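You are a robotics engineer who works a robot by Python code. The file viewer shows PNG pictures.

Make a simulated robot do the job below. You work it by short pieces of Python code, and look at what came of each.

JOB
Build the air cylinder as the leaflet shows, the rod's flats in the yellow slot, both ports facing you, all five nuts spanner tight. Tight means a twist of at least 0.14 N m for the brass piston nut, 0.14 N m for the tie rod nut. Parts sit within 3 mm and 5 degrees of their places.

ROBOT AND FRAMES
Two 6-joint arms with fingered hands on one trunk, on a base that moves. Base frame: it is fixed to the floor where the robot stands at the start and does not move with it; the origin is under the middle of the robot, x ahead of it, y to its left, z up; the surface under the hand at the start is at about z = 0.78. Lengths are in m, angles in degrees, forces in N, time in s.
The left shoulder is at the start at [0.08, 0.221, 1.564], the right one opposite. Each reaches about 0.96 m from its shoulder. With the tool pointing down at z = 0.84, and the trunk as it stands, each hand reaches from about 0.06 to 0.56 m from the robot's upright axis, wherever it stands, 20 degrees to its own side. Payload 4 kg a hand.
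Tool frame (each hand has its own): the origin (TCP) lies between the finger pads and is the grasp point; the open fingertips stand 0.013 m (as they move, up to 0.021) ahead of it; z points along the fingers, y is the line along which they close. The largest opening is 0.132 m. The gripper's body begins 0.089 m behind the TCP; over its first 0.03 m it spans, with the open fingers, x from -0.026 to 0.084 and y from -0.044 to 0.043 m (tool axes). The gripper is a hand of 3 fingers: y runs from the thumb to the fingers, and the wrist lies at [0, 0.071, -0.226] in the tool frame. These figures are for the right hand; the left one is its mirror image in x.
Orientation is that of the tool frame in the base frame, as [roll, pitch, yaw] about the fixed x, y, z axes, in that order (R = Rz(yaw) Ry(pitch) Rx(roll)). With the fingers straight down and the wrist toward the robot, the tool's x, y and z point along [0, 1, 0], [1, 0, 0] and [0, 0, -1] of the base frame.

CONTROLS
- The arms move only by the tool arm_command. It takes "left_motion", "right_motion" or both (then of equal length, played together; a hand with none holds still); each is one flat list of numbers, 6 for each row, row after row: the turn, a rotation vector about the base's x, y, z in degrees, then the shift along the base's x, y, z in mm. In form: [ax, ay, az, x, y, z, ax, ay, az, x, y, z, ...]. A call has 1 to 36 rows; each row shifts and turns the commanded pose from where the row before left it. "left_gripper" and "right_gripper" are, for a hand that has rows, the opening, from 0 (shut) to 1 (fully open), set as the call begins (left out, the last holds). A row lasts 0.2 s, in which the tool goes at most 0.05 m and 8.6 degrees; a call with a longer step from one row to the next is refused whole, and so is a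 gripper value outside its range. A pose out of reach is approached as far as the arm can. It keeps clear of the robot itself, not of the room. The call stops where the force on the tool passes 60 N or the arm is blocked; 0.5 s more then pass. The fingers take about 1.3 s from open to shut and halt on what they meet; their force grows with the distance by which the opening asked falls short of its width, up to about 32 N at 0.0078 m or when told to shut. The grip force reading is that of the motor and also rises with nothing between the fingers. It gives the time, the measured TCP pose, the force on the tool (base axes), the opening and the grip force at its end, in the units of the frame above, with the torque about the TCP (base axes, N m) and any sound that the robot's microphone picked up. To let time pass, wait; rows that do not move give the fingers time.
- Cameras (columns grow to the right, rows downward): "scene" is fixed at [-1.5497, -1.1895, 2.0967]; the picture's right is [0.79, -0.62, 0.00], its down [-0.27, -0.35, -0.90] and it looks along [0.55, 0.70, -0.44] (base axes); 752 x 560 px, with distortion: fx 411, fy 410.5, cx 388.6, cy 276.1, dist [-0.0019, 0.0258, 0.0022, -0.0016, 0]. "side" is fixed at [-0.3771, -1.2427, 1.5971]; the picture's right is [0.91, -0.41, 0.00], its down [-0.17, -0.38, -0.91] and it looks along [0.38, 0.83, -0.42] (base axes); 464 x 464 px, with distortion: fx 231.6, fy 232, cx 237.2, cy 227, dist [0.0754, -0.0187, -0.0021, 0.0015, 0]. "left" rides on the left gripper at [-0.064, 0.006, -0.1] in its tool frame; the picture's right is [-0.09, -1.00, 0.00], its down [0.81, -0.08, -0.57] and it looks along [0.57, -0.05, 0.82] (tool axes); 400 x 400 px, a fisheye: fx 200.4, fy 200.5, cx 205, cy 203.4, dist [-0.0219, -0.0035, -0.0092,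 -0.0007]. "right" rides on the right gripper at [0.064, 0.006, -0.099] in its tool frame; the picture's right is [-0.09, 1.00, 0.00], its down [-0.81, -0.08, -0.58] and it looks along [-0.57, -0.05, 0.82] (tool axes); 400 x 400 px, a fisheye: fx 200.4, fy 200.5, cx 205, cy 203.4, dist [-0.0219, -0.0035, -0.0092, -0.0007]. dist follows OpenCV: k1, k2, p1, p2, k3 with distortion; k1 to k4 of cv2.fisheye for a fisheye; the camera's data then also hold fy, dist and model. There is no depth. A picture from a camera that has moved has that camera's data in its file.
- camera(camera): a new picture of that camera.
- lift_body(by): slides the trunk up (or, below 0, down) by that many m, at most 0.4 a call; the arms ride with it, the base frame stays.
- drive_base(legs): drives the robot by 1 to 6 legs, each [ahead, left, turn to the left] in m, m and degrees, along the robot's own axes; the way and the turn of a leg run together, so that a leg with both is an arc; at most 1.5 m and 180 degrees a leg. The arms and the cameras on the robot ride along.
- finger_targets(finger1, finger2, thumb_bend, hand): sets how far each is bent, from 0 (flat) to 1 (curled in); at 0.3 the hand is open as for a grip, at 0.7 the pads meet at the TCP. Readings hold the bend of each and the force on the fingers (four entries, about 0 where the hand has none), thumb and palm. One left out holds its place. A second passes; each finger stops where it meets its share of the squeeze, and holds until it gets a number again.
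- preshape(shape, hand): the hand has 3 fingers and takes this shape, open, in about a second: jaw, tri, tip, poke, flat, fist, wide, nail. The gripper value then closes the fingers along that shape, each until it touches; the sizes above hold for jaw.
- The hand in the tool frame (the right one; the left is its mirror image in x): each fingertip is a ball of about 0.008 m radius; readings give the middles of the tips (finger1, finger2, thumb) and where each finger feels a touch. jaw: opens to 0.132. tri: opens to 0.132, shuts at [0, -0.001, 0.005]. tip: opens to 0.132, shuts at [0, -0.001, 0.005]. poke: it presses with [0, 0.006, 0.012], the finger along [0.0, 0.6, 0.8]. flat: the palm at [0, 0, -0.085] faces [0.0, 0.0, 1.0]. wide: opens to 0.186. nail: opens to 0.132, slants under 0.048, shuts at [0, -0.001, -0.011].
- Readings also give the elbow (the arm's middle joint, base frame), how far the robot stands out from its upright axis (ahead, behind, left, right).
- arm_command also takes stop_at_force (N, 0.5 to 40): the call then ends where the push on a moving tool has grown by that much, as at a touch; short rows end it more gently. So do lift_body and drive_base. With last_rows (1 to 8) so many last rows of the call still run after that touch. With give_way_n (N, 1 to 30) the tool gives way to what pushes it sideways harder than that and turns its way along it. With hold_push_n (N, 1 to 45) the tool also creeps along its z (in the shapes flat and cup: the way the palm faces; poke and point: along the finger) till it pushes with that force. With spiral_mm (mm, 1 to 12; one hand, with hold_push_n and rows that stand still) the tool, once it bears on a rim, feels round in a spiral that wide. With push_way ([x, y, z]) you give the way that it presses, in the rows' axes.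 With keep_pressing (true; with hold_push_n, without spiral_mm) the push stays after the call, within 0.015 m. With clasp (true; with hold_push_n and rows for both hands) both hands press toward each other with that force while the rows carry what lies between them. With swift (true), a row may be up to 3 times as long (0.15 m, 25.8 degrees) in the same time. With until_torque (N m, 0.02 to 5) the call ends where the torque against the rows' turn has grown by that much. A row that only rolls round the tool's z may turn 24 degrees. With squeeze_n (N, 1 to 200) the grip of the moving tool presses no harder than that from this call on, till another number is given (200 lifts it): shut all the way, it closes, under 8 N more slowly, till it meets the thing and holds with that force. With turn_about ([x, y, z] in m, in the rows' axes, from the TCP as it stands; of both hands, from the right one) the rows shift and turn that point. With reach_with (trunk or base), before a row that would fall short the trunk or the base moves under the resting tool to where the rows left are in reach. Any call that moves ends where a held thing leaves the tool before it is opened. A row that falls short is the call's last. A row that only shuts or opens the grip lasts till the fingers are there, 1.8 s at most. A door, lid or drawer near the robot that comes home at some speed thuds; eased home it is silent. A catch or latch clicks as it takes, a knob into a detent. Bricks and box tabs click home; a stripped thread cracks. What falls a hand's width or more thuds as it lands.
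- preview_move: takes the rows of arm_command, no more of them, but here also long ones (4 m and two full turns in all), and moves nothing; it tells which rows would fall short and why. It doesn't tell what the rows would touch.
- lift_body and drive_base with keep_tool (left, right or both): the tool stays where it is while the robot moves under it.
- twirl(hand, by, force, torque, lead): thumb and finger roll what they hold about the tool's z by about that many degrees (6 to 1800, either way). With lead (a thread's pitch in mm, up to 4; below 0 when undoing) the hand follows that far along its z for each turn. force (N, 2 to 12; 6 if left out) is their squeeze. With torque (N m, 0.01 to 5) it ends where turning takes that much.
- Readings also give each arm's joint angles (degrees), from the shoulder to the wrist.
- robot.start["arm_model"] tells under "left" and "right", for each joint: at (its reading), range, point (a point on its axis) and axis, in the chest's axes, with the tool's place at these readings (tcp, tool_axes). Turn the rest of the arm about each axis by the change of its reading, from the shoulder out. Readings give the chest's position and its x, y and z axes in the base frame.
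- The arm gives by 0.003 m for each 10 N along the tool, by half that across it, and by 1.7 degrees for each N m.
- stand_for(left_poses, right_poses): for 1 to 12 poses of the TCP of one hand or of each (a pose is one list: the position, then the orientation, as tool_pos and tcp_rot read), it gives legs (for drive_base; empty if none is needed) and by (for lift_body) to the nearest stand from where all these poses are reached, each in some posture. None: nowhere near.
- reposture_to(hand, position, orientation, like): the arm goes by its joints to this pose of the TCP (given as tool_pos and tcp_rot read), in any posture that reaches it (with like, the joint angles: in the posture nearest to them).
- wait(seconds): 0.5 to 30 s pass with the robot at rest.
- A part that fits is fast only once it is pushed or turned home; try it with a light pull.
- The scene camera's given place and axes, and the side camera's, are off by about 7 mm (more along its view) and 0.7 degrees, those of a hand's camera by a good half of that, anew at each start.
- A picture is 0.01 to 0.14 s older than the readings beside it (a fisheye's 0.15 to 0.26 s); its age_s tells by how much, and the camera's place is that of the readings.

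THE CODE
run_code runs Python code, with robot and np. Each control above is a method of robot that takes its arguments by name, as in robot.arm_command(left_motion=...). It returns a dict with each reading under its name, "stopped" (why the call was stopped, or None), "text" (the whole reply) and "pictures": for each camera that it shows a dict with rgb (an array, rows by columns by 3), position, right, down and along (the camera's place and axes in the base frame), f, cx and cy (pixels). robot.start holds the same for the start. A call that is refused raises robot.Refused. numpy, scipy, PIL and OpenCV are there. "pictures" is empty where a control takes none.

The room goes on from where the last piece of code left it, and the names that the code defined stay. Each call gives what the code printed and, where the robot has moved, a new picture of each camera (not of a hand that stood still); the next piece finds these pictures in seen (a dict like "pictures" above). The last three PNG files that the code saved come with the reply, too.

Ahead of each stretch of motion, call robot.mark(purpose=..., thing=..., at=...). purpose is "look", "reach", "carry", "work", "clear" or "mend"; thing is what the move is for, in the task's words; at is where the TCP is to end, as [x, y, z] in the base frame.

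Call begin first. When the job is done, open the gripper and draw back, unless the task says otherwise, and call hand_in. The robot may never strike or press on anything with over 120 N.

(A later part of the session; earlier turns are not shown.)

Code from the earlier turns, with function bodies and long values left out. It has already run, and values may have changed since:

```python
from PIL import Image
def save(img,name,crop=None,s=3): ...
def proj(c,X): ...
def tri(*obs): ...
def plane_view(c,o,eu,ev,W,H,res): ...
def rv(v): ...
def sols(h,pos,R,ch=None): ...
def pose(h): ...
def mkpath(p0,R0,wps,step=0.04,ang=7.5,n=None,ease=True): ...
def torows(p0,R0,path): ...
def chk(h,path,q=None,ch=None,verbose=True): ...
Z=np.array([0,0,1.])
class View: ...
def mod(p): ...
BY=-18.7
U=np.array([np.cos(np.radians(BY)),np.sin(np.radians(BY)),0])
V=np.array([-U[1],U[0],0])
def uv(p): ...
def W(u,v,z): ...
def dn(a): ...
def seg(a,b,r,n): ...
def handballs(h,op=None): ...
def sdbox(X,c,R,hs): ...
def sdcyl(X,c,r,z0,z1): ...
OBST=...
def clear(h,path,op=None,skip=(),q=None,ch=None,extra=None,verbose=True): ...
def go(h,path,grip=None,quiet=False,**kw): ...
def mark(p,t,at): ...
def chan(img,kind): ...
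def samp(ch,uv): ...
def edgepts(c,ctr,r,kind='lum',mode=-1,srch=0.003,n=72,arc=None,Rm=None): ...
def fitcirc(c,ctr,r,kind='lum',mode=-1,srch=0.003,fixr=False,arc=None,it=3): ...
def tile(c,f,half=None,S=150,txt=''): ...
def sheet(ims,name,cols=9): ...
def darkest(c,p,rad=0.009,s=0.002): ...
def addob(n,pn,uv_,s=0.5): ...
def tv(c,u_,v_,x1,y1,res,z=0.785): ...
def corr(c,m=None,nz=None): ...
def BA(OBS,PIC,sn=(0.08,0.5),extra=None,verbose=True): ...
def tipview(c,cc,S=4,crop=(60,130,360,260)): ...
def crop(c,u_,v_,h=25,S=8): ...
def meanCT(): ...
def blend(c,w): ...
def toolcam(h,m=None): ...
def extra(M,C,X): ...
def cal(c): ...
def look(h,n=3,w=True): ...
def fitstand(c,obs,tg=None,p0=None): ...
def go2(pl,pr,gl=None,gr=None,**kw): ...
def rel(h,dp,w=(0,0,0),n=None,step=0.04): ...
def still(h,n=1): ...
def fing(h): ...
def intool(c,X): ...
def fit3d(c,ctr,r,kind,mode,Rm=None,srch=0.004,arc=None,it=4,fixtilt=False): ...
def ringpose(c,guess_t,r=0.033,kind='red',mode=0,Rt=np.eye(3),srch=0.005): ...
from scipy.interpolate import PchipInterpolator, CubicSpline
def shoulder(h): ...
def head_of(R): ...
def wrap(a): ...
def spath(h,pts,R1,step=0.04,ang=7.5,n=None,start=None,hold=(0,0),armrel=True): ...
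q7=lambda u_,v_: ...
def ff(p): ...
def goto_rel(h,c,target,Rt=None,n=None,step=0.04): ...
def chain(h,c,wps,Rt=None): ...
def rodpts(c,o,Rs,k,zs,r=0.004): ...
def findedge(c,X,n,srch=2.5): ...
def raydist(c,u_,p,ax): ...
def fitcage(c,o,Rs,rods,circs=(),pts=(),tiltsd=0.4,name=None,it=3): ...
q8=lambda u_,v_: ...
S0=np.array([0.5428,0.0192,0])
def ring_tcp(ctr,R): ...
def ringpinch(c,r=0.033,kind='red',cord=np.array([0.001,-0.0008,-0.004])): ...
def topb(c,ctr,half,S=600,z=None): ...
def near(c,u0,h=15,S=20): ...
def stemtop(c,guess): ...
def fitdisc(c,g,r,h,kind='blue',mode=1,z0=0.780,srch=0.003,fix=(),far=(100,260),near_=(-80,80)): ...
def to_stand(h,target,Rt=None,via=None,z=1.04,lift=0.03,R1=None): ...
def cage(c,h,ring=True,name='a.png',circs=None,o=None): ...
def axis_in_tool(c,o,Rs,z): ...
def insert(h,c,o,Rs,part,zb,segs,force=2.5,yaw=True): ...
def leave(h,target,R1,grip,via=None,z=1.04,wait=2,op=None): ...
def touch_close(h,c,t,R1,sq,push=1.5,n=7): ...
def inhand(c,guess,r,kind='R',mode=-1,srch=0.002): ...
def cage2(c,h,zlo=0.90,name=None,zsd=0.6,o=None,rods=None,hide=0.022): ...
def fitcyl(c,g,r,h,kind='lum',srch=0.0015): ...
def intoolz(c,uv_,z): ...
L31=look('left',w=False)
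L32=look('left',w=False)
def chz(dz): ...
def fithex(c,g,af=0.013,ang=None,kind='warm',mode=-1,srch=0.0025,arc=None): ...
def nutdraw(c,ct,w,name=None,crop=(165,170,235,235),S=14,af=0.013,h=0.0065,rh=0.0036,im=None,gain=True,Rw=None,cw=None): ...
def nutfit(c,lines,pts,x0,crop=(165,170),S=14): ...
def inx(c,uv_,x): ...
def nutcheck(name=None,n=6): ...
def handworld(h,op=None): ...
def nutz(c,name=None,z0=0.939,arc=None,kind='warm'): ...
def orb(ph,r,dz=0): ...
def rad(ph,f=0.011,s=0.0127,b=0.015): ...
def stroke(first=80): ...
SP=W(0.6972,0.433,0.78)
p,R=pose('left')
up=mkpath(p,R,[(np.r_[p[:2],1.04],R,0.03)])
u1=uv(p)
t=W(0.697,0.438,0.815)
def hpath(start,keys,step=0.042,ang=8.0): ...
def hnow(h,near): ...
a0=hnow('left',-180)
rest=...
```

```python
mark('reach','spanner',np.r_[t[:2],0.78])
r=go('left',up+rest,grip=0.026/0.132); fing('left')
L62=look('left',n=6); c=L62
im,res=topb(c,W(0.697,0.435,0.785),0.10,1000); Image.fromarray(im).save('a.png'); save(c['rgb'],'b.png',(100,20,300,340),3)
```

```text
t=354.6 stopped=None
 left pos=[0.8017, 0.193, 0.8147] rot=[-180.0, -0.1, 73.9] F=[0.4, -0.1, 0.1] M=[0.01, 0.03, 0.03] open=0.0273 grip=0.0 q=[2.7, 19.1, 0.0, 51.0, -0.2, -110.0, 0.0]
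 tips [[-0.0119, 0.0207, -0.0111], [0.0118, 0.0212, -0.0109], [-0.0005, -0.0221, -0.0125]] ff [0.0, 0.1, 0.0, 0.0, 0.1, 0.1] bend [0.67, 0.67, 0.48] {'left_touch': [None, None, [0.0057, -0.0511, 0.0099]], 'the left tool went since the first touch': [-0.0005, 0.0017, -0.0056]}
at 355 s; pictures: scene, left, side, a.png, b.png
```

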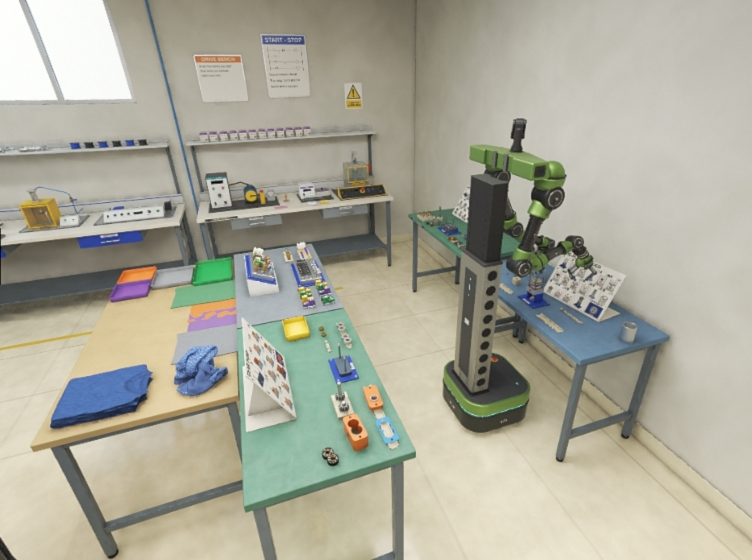

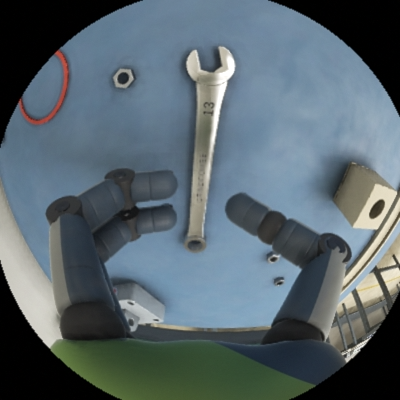

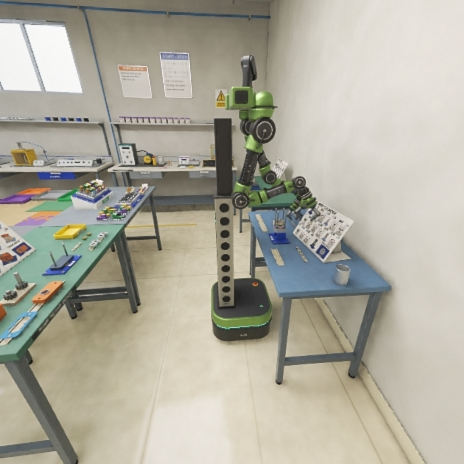

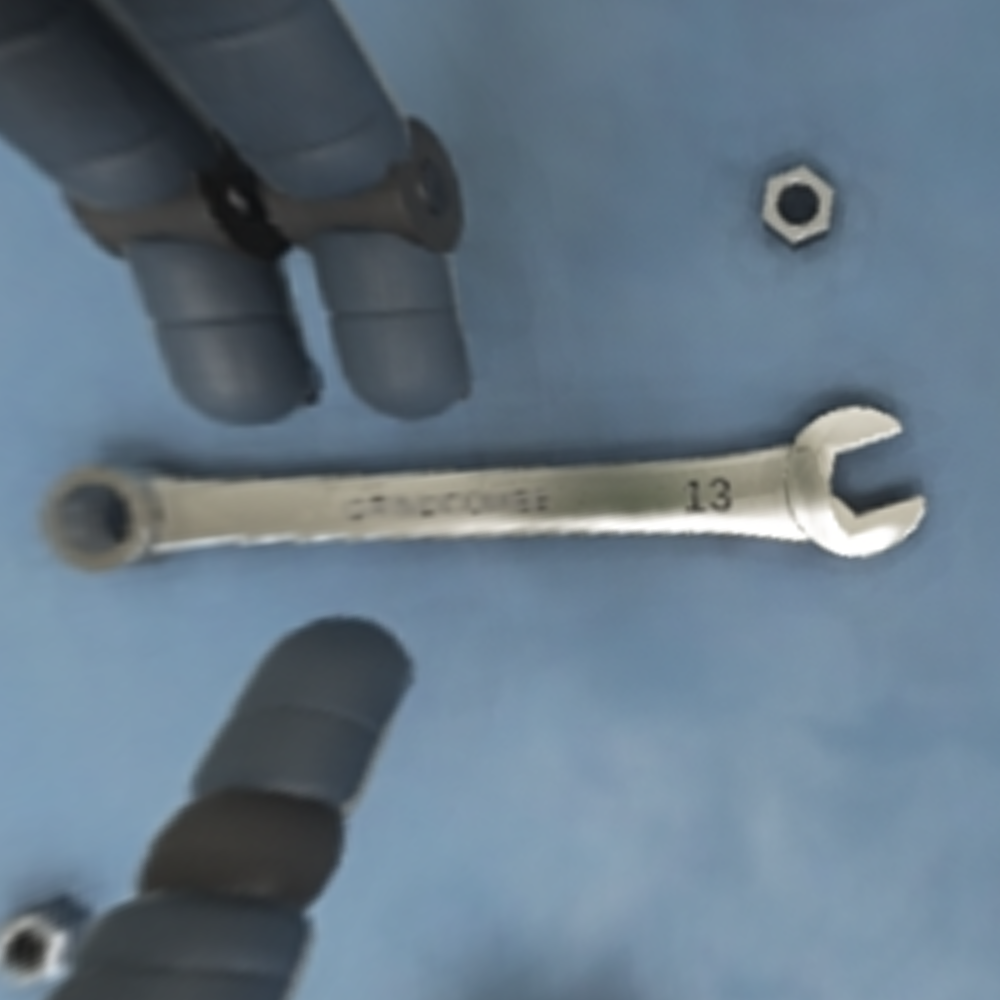

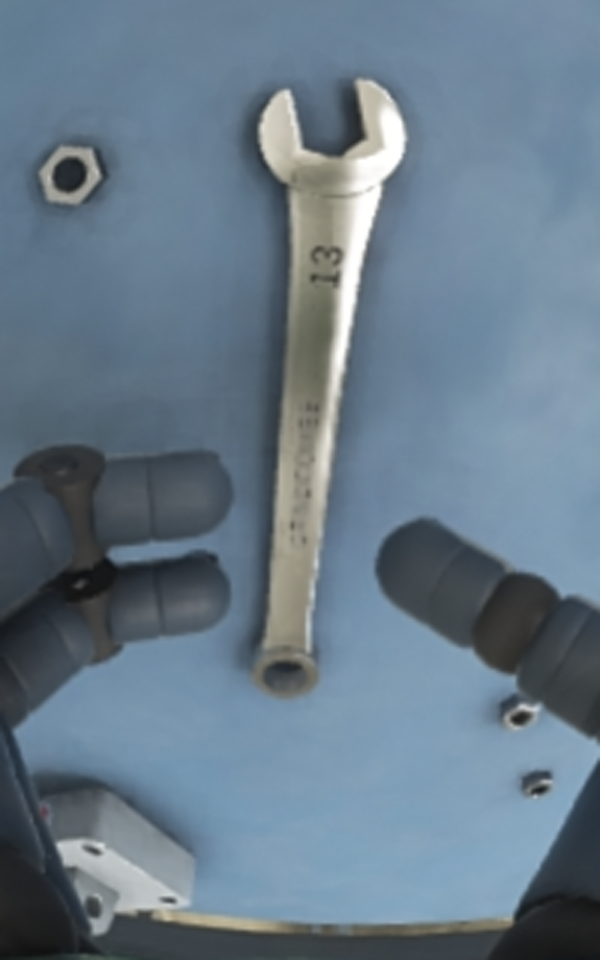

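```python
def tb(ctr,half,S,u_,v_): res=2*half/S; return np.array(ctr)+(half-v_*res)*U+(half-u_*res)*V
ctr=W(0.697,0.435,0.785)
f1=fitcirc(L31,W(0.6935,0.510,0.789),0.0108,'lum',-1,0.002); f2=fitcirc(L32,W(0.6935,0.510,0.789),0.0108,'lum',-1,0.002)
print(uv(f1['c']),f1['r'],uv(f2['c']),f2['r'])
X,e=tri((L31,f1['uv']),(L32,f2['uv']),(L62,proj(L62,tb(ctr,0.1,1000,96,518)))); print('ring',uv(X),e)
ims=[]
for c in (L31,L32,L62):
    v=View(c,X-0.003*Z,0.00007,600,600); ims.append(v.im)
for c in (L31,L32,L62):
    v=View(c,W(0.701,0.36,0.783),0.00009,600,600); ims.append(v.im)
sheet(ims,'a.png',3)
print('jaw',[uv(tb(ctr,0.1,1000,a,b)) for a,b in ((833,456),(903,430),(853,516),(925,494),(832,490))])
print('shaft',[uv(tb(ctr,0.1,1000,a,b)) for a,b in ((300,478),(300,541),(600,465),(600,535))])
```

```text
[0.6949 0.5113 0.789 ] 0.010265123536648525 [0.6963 0.5122 0.789 ] 0.010184773374530482
ring [0.6946 0.5117 0.7881] [array([ 0.61, -0.43]), array([-1.31, -0.79]), array([-0.96, -0.7 ])]
jaw [array([0.7058, 0.3684, 0.785 ]), array([0.711 , 0.3544, 0.785 ]), array([0.6938, 0.3644, 0.785 ]), array([0.6982, 0.35  , 0.785 ]), array([0.699 , 0.3686, 0.785 ])]
shaft [array([0.7014, 0.475 , 0.785 ]), array([0.6888, 0.475 , 0.785 ]), array([0.704, 0.415, 0.785]), array([0.69 , 0.415, 0.785])]
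at 355 s; pictures: a.png
```

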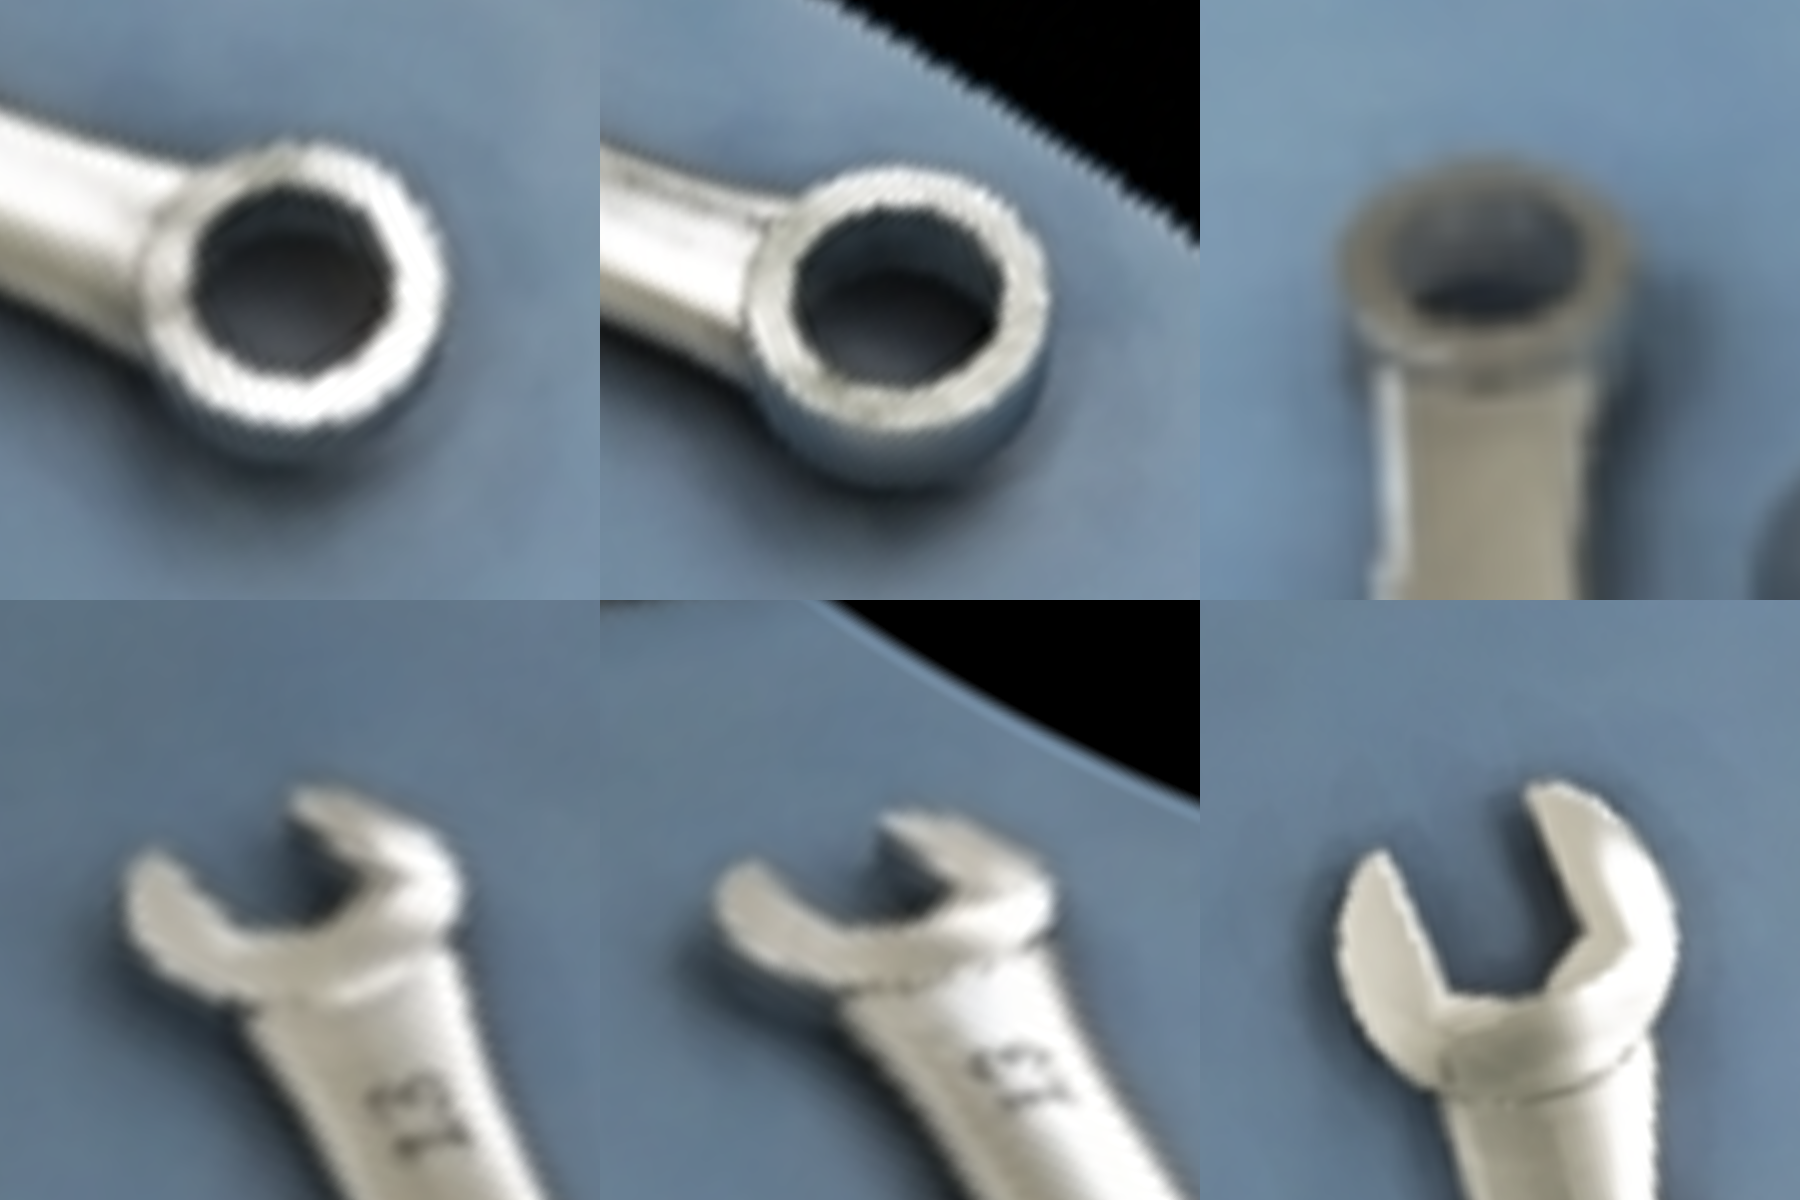

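```python
c=L62; pb,Rb=c['toolb']; R1=dn(1.8); SPAN0=dict(ring=W(0.6946,0.5117,0.788),tcp=W(0.6987,0.440,0.779),a=1.8)
t=W(0.6987,0.440,0.7815+(pb[2]-pose('left')[0][2]))
r=go('left',chain('left',c,[(t+0.01*Z,0.012),(t,0.005)],R1),quiet=True)
r=go('left',still('left',4),hold_push_n=3)
r=go('left',still('left',7),grip=0,squeeze_n=6,hold_push_n=3); fing('left')
L63=look('left',n=6,w=False); c=L63; save(c['rgb'],'b.png',(120,0,290,320),3)
im,res=topb(c,W(0.697,0.435,0.785),0.10,1000); Image.fromarray(im).save('a.png')
```

```text
t=358.1 stopped=None
 left pos=[0.8032, 0.1902, 0.7781] rot=[-179.9, 0.0, 73.2] F=[0.2, -0.1, 1.2] M=[-0.05, -0.04, 0.01] open=0.0273 grip=0.0 q=[2.5, 25.2, 0.0, 34.2, -0.4, -99.3, -0.4]
t=360.7 stopped=None
 left pos=[0.8023, 0.1907, 0.7788] rot=[-179.9, 0.0, 73.2] F=[-2.5, 0.0, 4.0] M=[0.02, -0.02, 0.01] open=0.0075 grip=6.3 q=[2.6, 25.2, 0.0, 34.3, -0.4, -99.4, -0.5]
 tips [[-0.0121, 0.01, -0.0114], [0.0114, 0.0099, -0.011], [0.0, -0.0117, -0.0144]] ff [1.7, 1.7, 0.1, 0.0, 4.5, 0.0] bend [0.74, 0.74, 0.55] {'left_touch': [[-0.0121, 0.005, -0.0047], [0.0111, 0.0054, -0.0048], [-0.0013, -0.0086, -0.0063]], 'the left tool went since the first touch': [-0.0005, 0.0017, -0.0056]}
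at 361 s; pictures: scene, left, side, b.png, a.png
```

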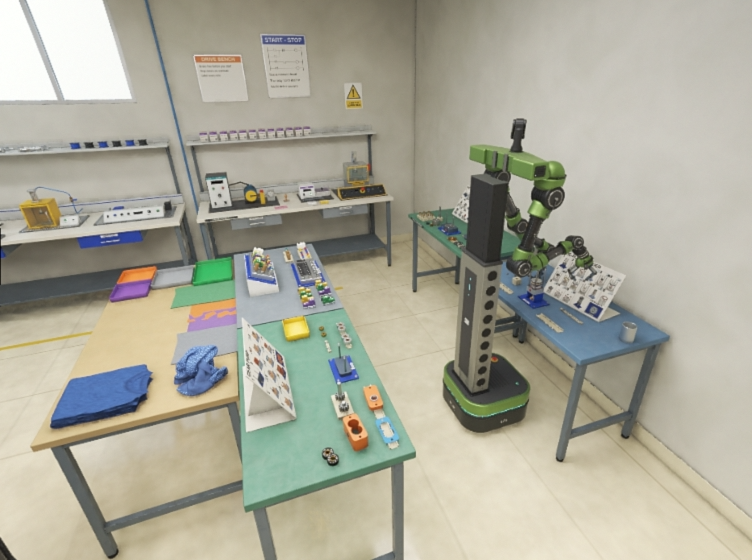

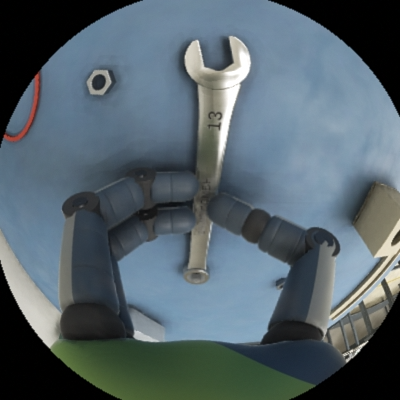

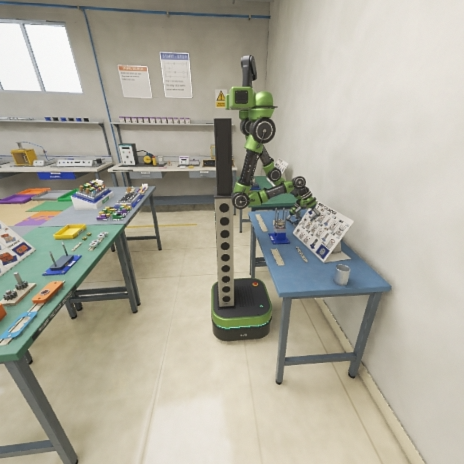

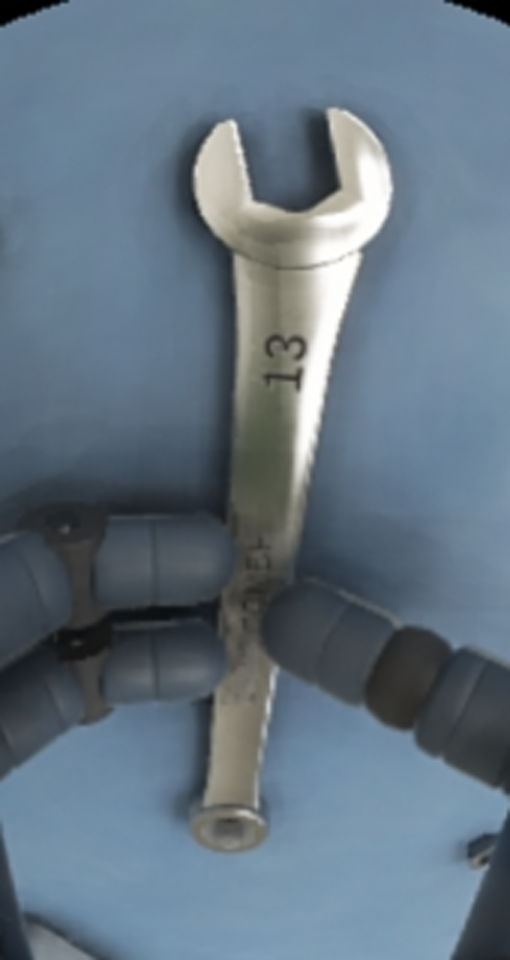

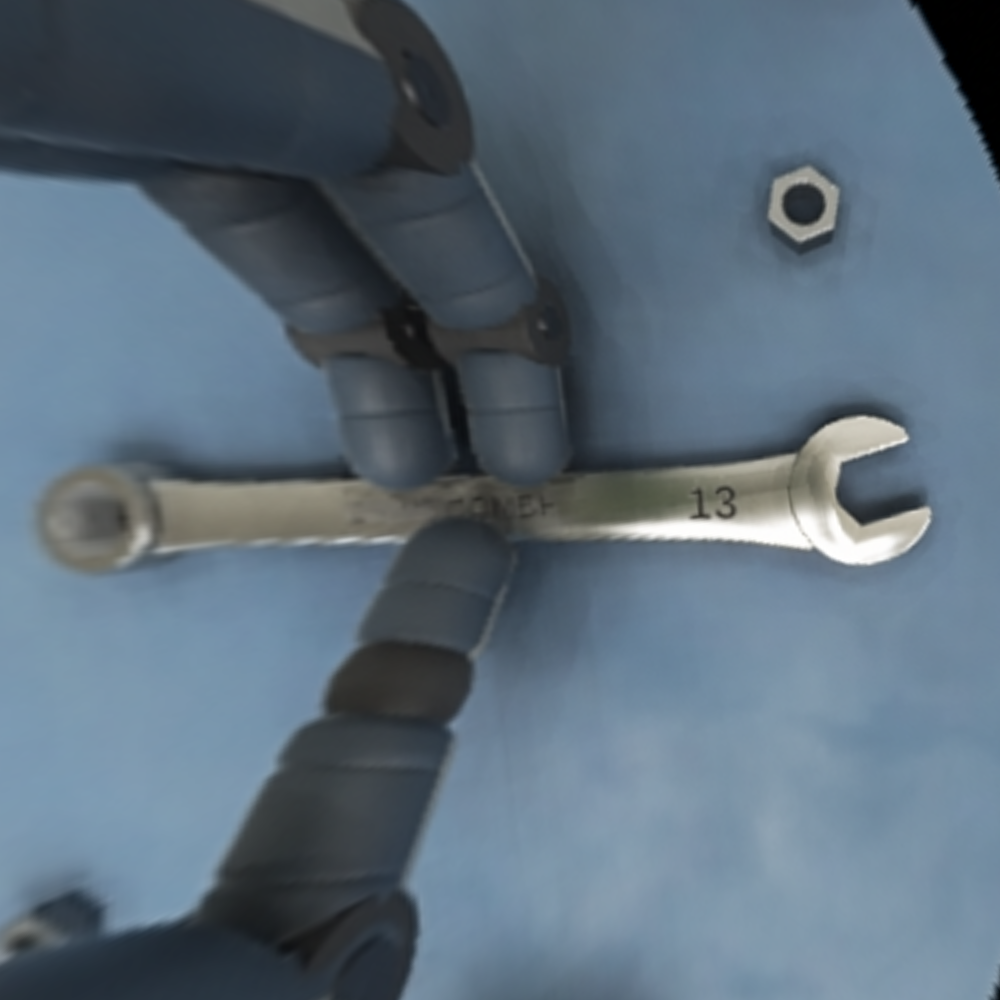

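```python
r=go('left',still('left',3),grip=0,squeeze_n=14,hold_push_n=3); fing('left')
p,R=pose('left')
mark('carry','spanner',p+0.02*Z)
r=go('left',mkpath(p,R,[(p+0.003*Z,R,0.001),(p+0.02*Z,R,0.006)])); fing('left')
L64=look('left',n=6); c=L64; save(c['rgb'],'b.png',(120,0,290,320),3)
```

```text
t=361.5 stopped=None
 left pos=[0.8024, 0.1907, 0.7789] rot=[-179.9, 0.0, 73.2] F=[-0.1, -0.3, 3.5] M=[0.04, 0.01, -0.04] open=0.0069 grip=13.9 q=[2.6, 25.2, 0.0, 34.3, -0.5, -99.5, -0.4]
 tips [[-0.0121, 0.01, -0.0114], [0.0114, 0.0099, -0.011], [0.0, -0.0117, -0.0144]] ff [4.6, 6.0, 0.1, 0.0, 12.0, 0.1] bend [0.74, 0.74, 0.55] {'left_touch': [[-0.013, 0.0047, -0.0051], [0.011, 0.0051, -0.0039], [-0.0038, -0.0087, -0.0046]], 'the left tool went since the first touch': [-0.0005, 0.0017, -0.0056]}
t=363.2 stopped=None
 left pos=[0.8013, 0.1902, 0.7992] rot=[180.0, 0.0, 73.2] F=[0.4, -0.3, 0.7] M=[0.05, 0.02, 0.0] open=0.0062 grip=14.2 q=[2.5, 21.2, 0.0, 44.7, -0.4, -105.9, -0.4]
 tips [[-0.0121, 0.01, -0.0114], [0.0114, 0.0099, -0.011], [0.0, -0.0111, -0.0125]] ff [4.6, 5.4, 0.0, 0.1, 10.5, 0.0] bend [0.73, 0.74, 0.55] {'left_touch': [[-0.0139, 0.0051, -0.004], [0.0099, 0.0055, -0.0033], [-0.0021, -0.0092, -0.0033]], 'the left tool went since the first touch': [-0.0005, 0.0017, -0.0056]}
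at 364 s; pictures: scene, left, side, b.png
```

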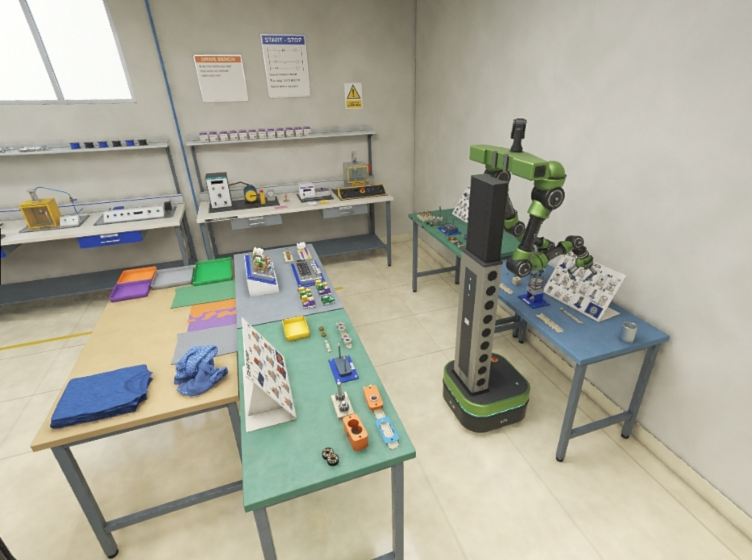

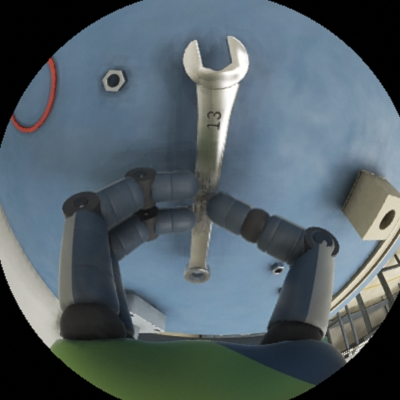

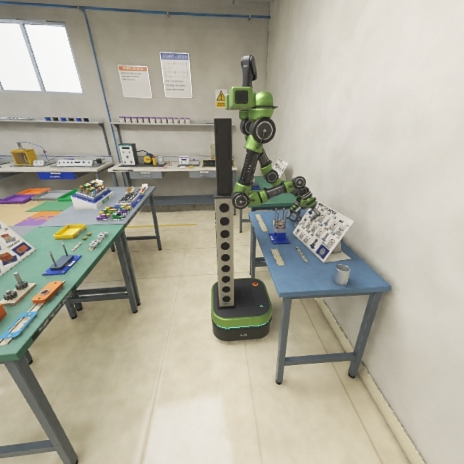

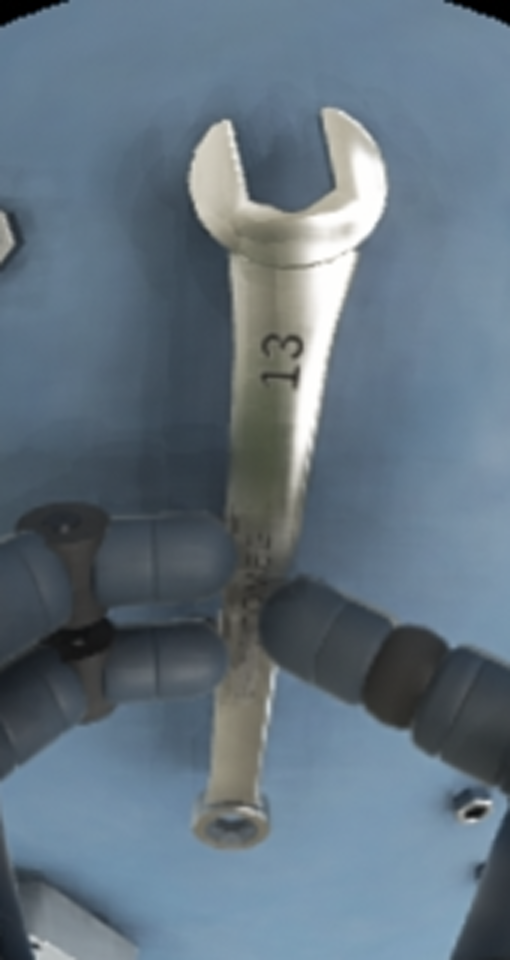

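```python
ims=[]
for c in (L31,L32):
    f=fitcirc(c,W(0.6946,0.5117,0.788),0.0103,'lum',-1,0.002)
    X,w=edgepts(c,f['c'],0.0071,'lum',1,0.0015,n=180); d=X-f['c']; th=np.arctan2(d@V,d@U); r_=np.hypot(d[:,0],d[:,1])*1000
    A=np.c_[np.ones_like(th),np.cos(th),np.sin(th),np.cos(2*th),np.sin(2*th),np.cos(12*th),np.sin(12*th),np.cos(6*th),np.sin(6*th)]; k=np.linalg.lstsq(A,r_,rcond=None)[0]
    print(np.round(k,2),'points at bench heading',np.degrees(np.arctan2(k[6],k[5]))/12%30,'amp',np.hypot(k[5],k[6]),'rel shaft',(np.degrees(np.arctan2(k[6],k[5]))/12-91.8)%30)
    im,res=topb(c,f['c'],0.013,600); ims.append(im)
def ringtool(c,x=None,z=None):
    p,R=c['toolb']; g=np.array([0.0717,-0.002,-0.009])
    f=fit3d(c,p+R@g,0.0103,'lum',2,Rm=R,srch=0.002,fixtilt=True); print('free',R.T@(f['c']-p),f['n'],f['rms'])
    u_=proj(c,f['c']); return inx(c,u_,x) if x else intoolz(c,u_,z)
print(ringtool(L63,z=L63['toolb'][0][2]-0.788), intool(L63,W(0.6946,0.5117,0.788)))
print(ringtool(L64,x=0.0717))
for c in (L63,L64):
    p,R=c['toolb']; v=View(c,p+R@np.array([0.0717,-0.002,-0.009]),0.00006,600,600,up=tuple(-R[:,2])); v.circ(p+R@np.array([0.0717,-0.002,-0.009]),0.0103,R=R,n=24); ims.append(v.im)
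sheet(ims,'a.png',2)
```

```text
[ 7.16 -0.08 -0.17  0.01  0.04  0.04  0.03 -0.02 -0.02] points at bench heading 3.3227131006785626 amp 0.05131153751523735 rel shaft 1.5227131006785726
[ 7.29  0.08 -0.01  0.04 -0.07  0.03  0.04  0.01  0.01] points at bench heading 4.493857939306895 amp 0.052416801855028276 rel shaft 2.693857939306895
free [ 0.0645 -0.0019 -0.0151] 108 0.16328484686477762
[ 0.0738 -0.0022 -0.0088] [ 0.0739 -0.0011 -0.0088]
free [ 0.0684 -0.0026 -0.0115] 96 0.1998380313594063
[ 0.0717 -0.0028 -0.0092]
at 364 s; pictures: a.png
```

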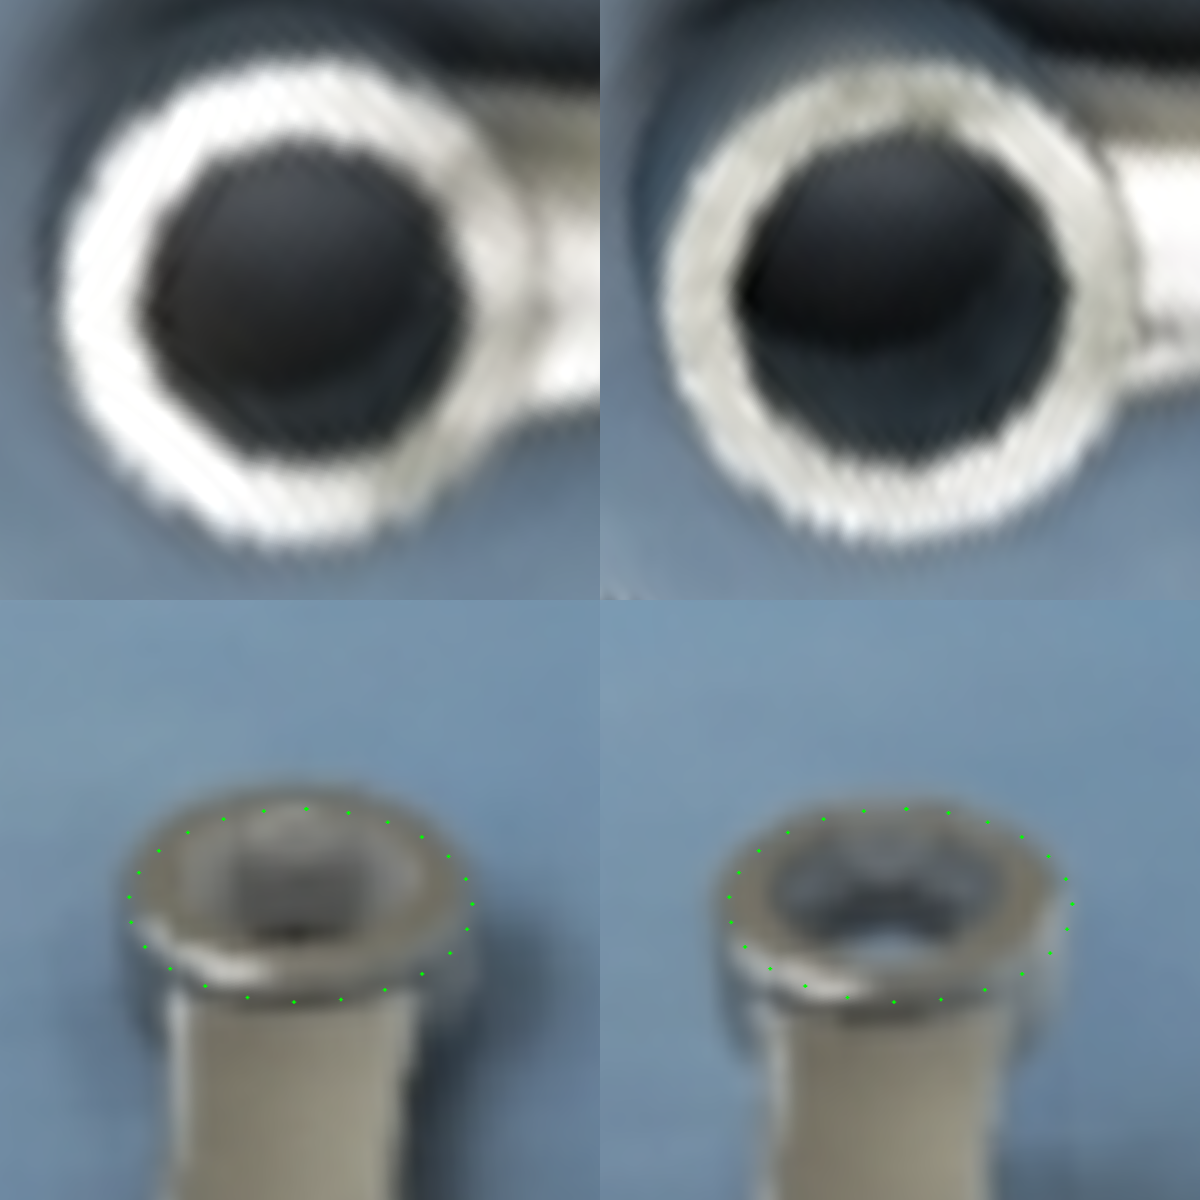

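```python
def toolview(c,ctr,half,S=800):
    "plane z=const of the tool; picture up = -x, right = -y"
    p,R=c['toolb']; res=2*half/S; ctr=np.array(ctr,float)
    return plane_view(c,p+R@(ctr+[-half,half,0]),-R[:,1],R[:,0],S,S,res).copy(),res
def tv(ctr,half,S,u_,v_): res=2*half/S; return np.array(ctr)+[-half+v_*res,half-u_*res,0]
JC=np.array([-0.076,0.0,-0.0062])
ims=[]
for c in (L63,L64):
    im,res=toolview(c,JC,0.02,800); ims.append(im)
sheet(ims,'a.png',2)
# jaw top height from the two views on the bench
for nm,(a,b) in dict(tipA=((903,430),(910,440)),tipB=((925,496),(931,509)),cornA=((833,456),(839,464)),cornB=((853,515),(861,526))).items():
    X,e=tri((L62,proj(L62,tb(ctr,0.1,1000,*a))),(L63,proj(L63,tb(ctr,0.1,1000,*b)))); print(nm,uv(X))
```

```text
tipA [0.7083 0.3591 0.8129]
tipB [0.6983 0.3563 0.8148]
cornA [0.7036 0.3733 0.8697]
cornB [0.6968 0.3679 0.8267]
at 364 s; pictures: a.png
```

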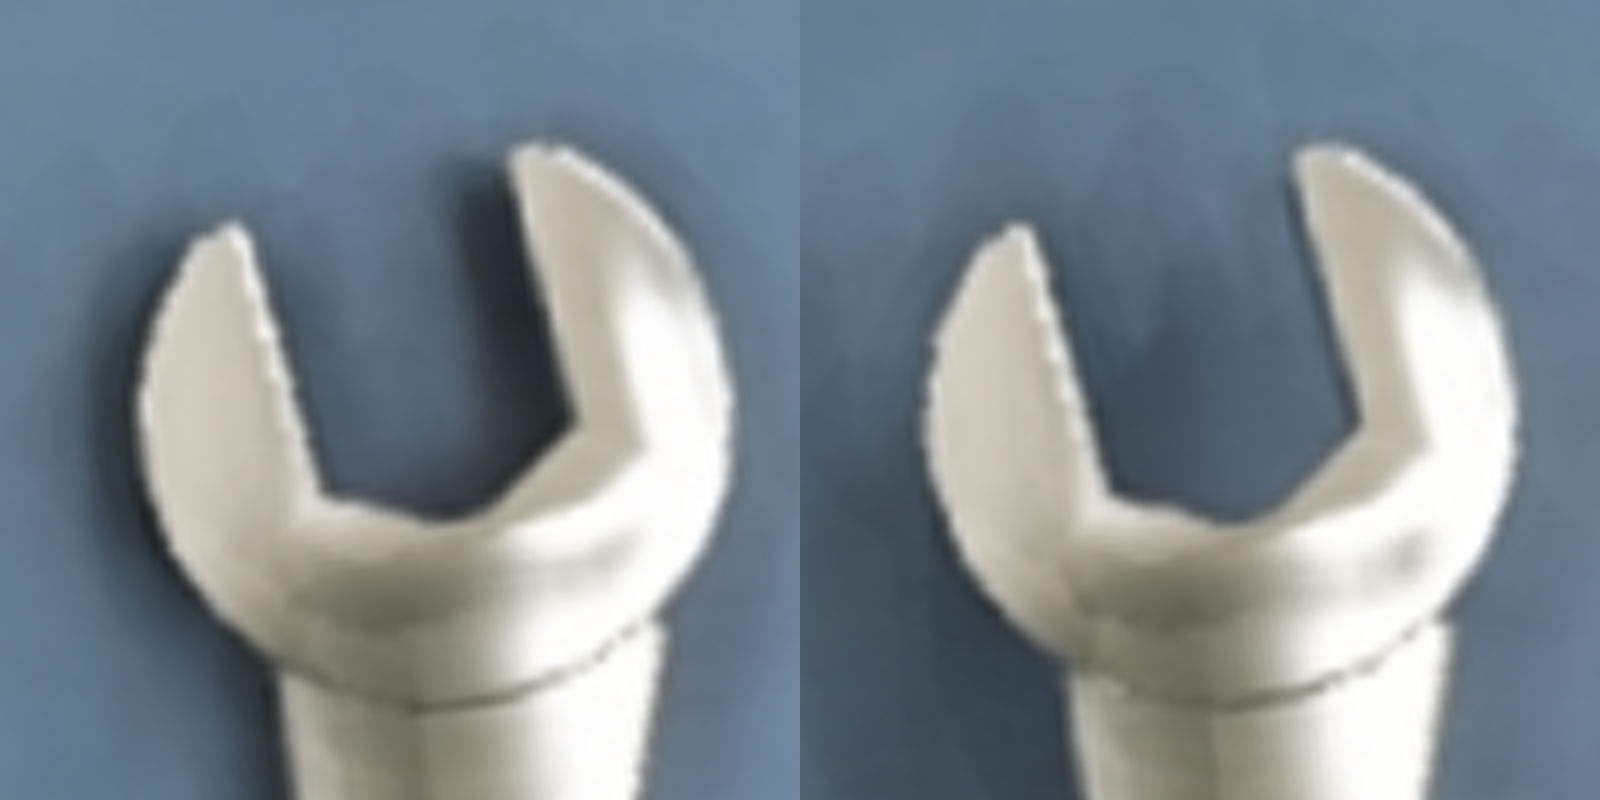

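```python
JAW=np.array([-0.07725,-0.0007,-0.0032]); JA=15.4   # seated nut centre in the tool (mid thickness), jaw axis from -x toward +y
def jdir(R): return R@np.array([-np.cos(np.radians(JA)),np.sin(np.radians(JA)),0])
SPB=np.array(seg([-0.078,0,-0.003],[-0.075,0,-0.003],0.015,2)+seg([-0.06,0,-0.003],[0.06,-0.002,-0.003],0.008,14)+[np.r_[0.073,-0.002,-0.004,0.011]])
def jawhead(a): d=uv(jdir(dn(a))); return np.degrees(np.arctan2(d[1],d[0]))
print(jawhead(180))
aN=180+(100.3-jawhead(180)); print('a',aN)
RJ=dn(aN); tN=np.r_[S0[:2],0.9305]-RJ@JAW; print(uv(tN))
for da in (5,0,-10,-22):
    R_=dn(aN+da); print(da,[np.round(q).astype(int).tolist() for q in sols('left',np.r_[S0[:2],0.9305]-R_@JAW,R_)])
t=tN-0.016*jdir(RJ); t[2]=1.04
p,R=pose('left')
pl=hpath((p,hnow('left',0)),[(W(0.695,0.438,0.822),-35),(W(0.67,0.435,0.855),-85),(W(0.605,0.40,0.965),-122),(W(0.55,0.29,1.045),-155),(t,aN-360)])
clear('left',pl,extra=SPB,op=0.01)
BAR=np.array([0.567,-0.534,0.87])
pr=hpath((pose('right')[0],hnow('right',150)),[(W(0.62,-0.21,1.0),135),(np.r_[BAR[:2],0.93],118)],step=0.018)
clear('right',pr,op=0.1)
print(len(pl),len(pr))
n=max(len(pl),len(pr)); print(robot.preview_move(left_motion=torows(p,R,pl),right_motion=torows(*pose('right'),pr+[pr[-1]]*(n-len(pr))))['text'][:300])
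```

```text
105.4
a 174.89999999999998
[0.5004 0.1153 0.9273]
5 [[-65, -7, 0, 103, -36, -79, -113], [-65, -7, 0, 103, 144, 79, 67]]
0 [[-66, -9, 0, 104, -35, -76, -116], [-66, -9, 0, 104, 145, 76, 64]]
-10 [[-67, -11, 0, 107, -32, -71, -124], [-67, -11, 0, 107, 148, 71, 56]]
-22 [[-67, -15, 0, 110, -27, -65, -135], [-67, -15, 0, 110, 153, 65, 45]]
left 25 rows; ikerr 0.0 jump 8 margin 8 [ -66   -4    0  118  -34  -92 -127] {'table': (0.006, 0), 'leaflet': (0.039, 6), 'cage': (0.01, 23), 'rod': (0.022, 9)}
right 19 rows; ikerr 0.0 jump 5 margin 11 [  32   10    0   83  -22  -59 -145] {'barrel': (0.043, 18)}
25 19
every row is in reach
left fingertips at the last pose, as now bent (base frame): [[0.506, -0.051, 1.05], [0.496, -0.073, 1.05], [0.52, -0.071, 1.052]]
right fingertips at the last pose, as now bent (base frame): [[0.55, -0.504, 0.939], [0.573, -0.5, 0.94], [0.572, -0.565, 0.941]]
at 364 s; pictures: scene, side
```

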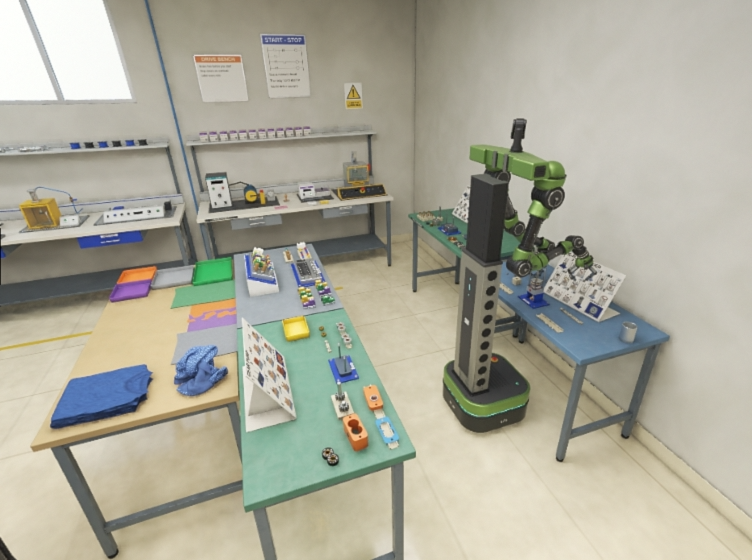

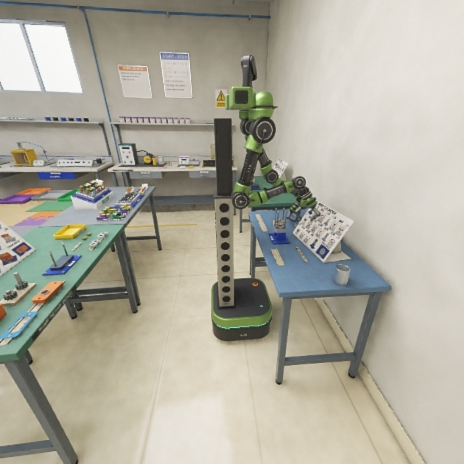

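```python
mark('carry','spanner',t)
r=go2(pl,pr,gr=0.10/0.132); fing('left')
L65=look('left',n=6); c=L65
im,res=toolview(c,JC,0.02,800); Image.fromarray(im).save('a.png')
f=fit3d(c,np.r_[S0[:2],0.927],0.031,'lum',2,srch=0.004,fixtilt=True); print(uv(f['c']),f['n'],f['rms'])
pb,Rb=c['toolb']; print('jaw',uv(pb+Rb@JAW))
save(c['rgb'],'b.png',(130,0,310,150),6)
```

```text
t=369.7 stopped=None
 left pos=[0.5091, -0.067, 1.0394] rot=[-179.9, 0.0, -113.6] F=[0.0, -0.9, -1.3] M=[-0.02, 0.0, -0.01] open=0.0063 grip=13.7 q=[-67.1, -4.1, 0.0, 118.6, -34.8, -92.4, -126.2]
 right pos=[0.566, -0.535, 0.9285] rot=[179.7, 0.2, -170.4] F=[-0.8, -0.9, -0.6] M=[-0.02, -0.03, 0.01] open=0.1003 grip=0.1 q=[32.7, 9.6, 0.0, 84.1, -21.0, -59.3, -145.8]
 tips [[-0.0121, 0.01, -0.0114], [0.0114, 0.0099, -0.011], [0.0, -0.0111, -0.0125]] ff [4.5, 5.9, 0.0, 0.0, 10.9, 0.0] bend [0.74, 0.74, 0.55] {'left_touch': [[-0.0148, 0.0043, -0.0038], [0.0095, 0.0045, -0.0039], [-0.0003, -0.0088, -0.004]], 'the left tool went since the first touch': [-0.0005, 0.0017, -0.0056]}
[0.5074 0.1912 0.9267] 69 0.21792272450133973
jaw [0.5106 0.1767 1.0426]
at 370 s; pictures: scene, right, left, side, a.png, b.png
```

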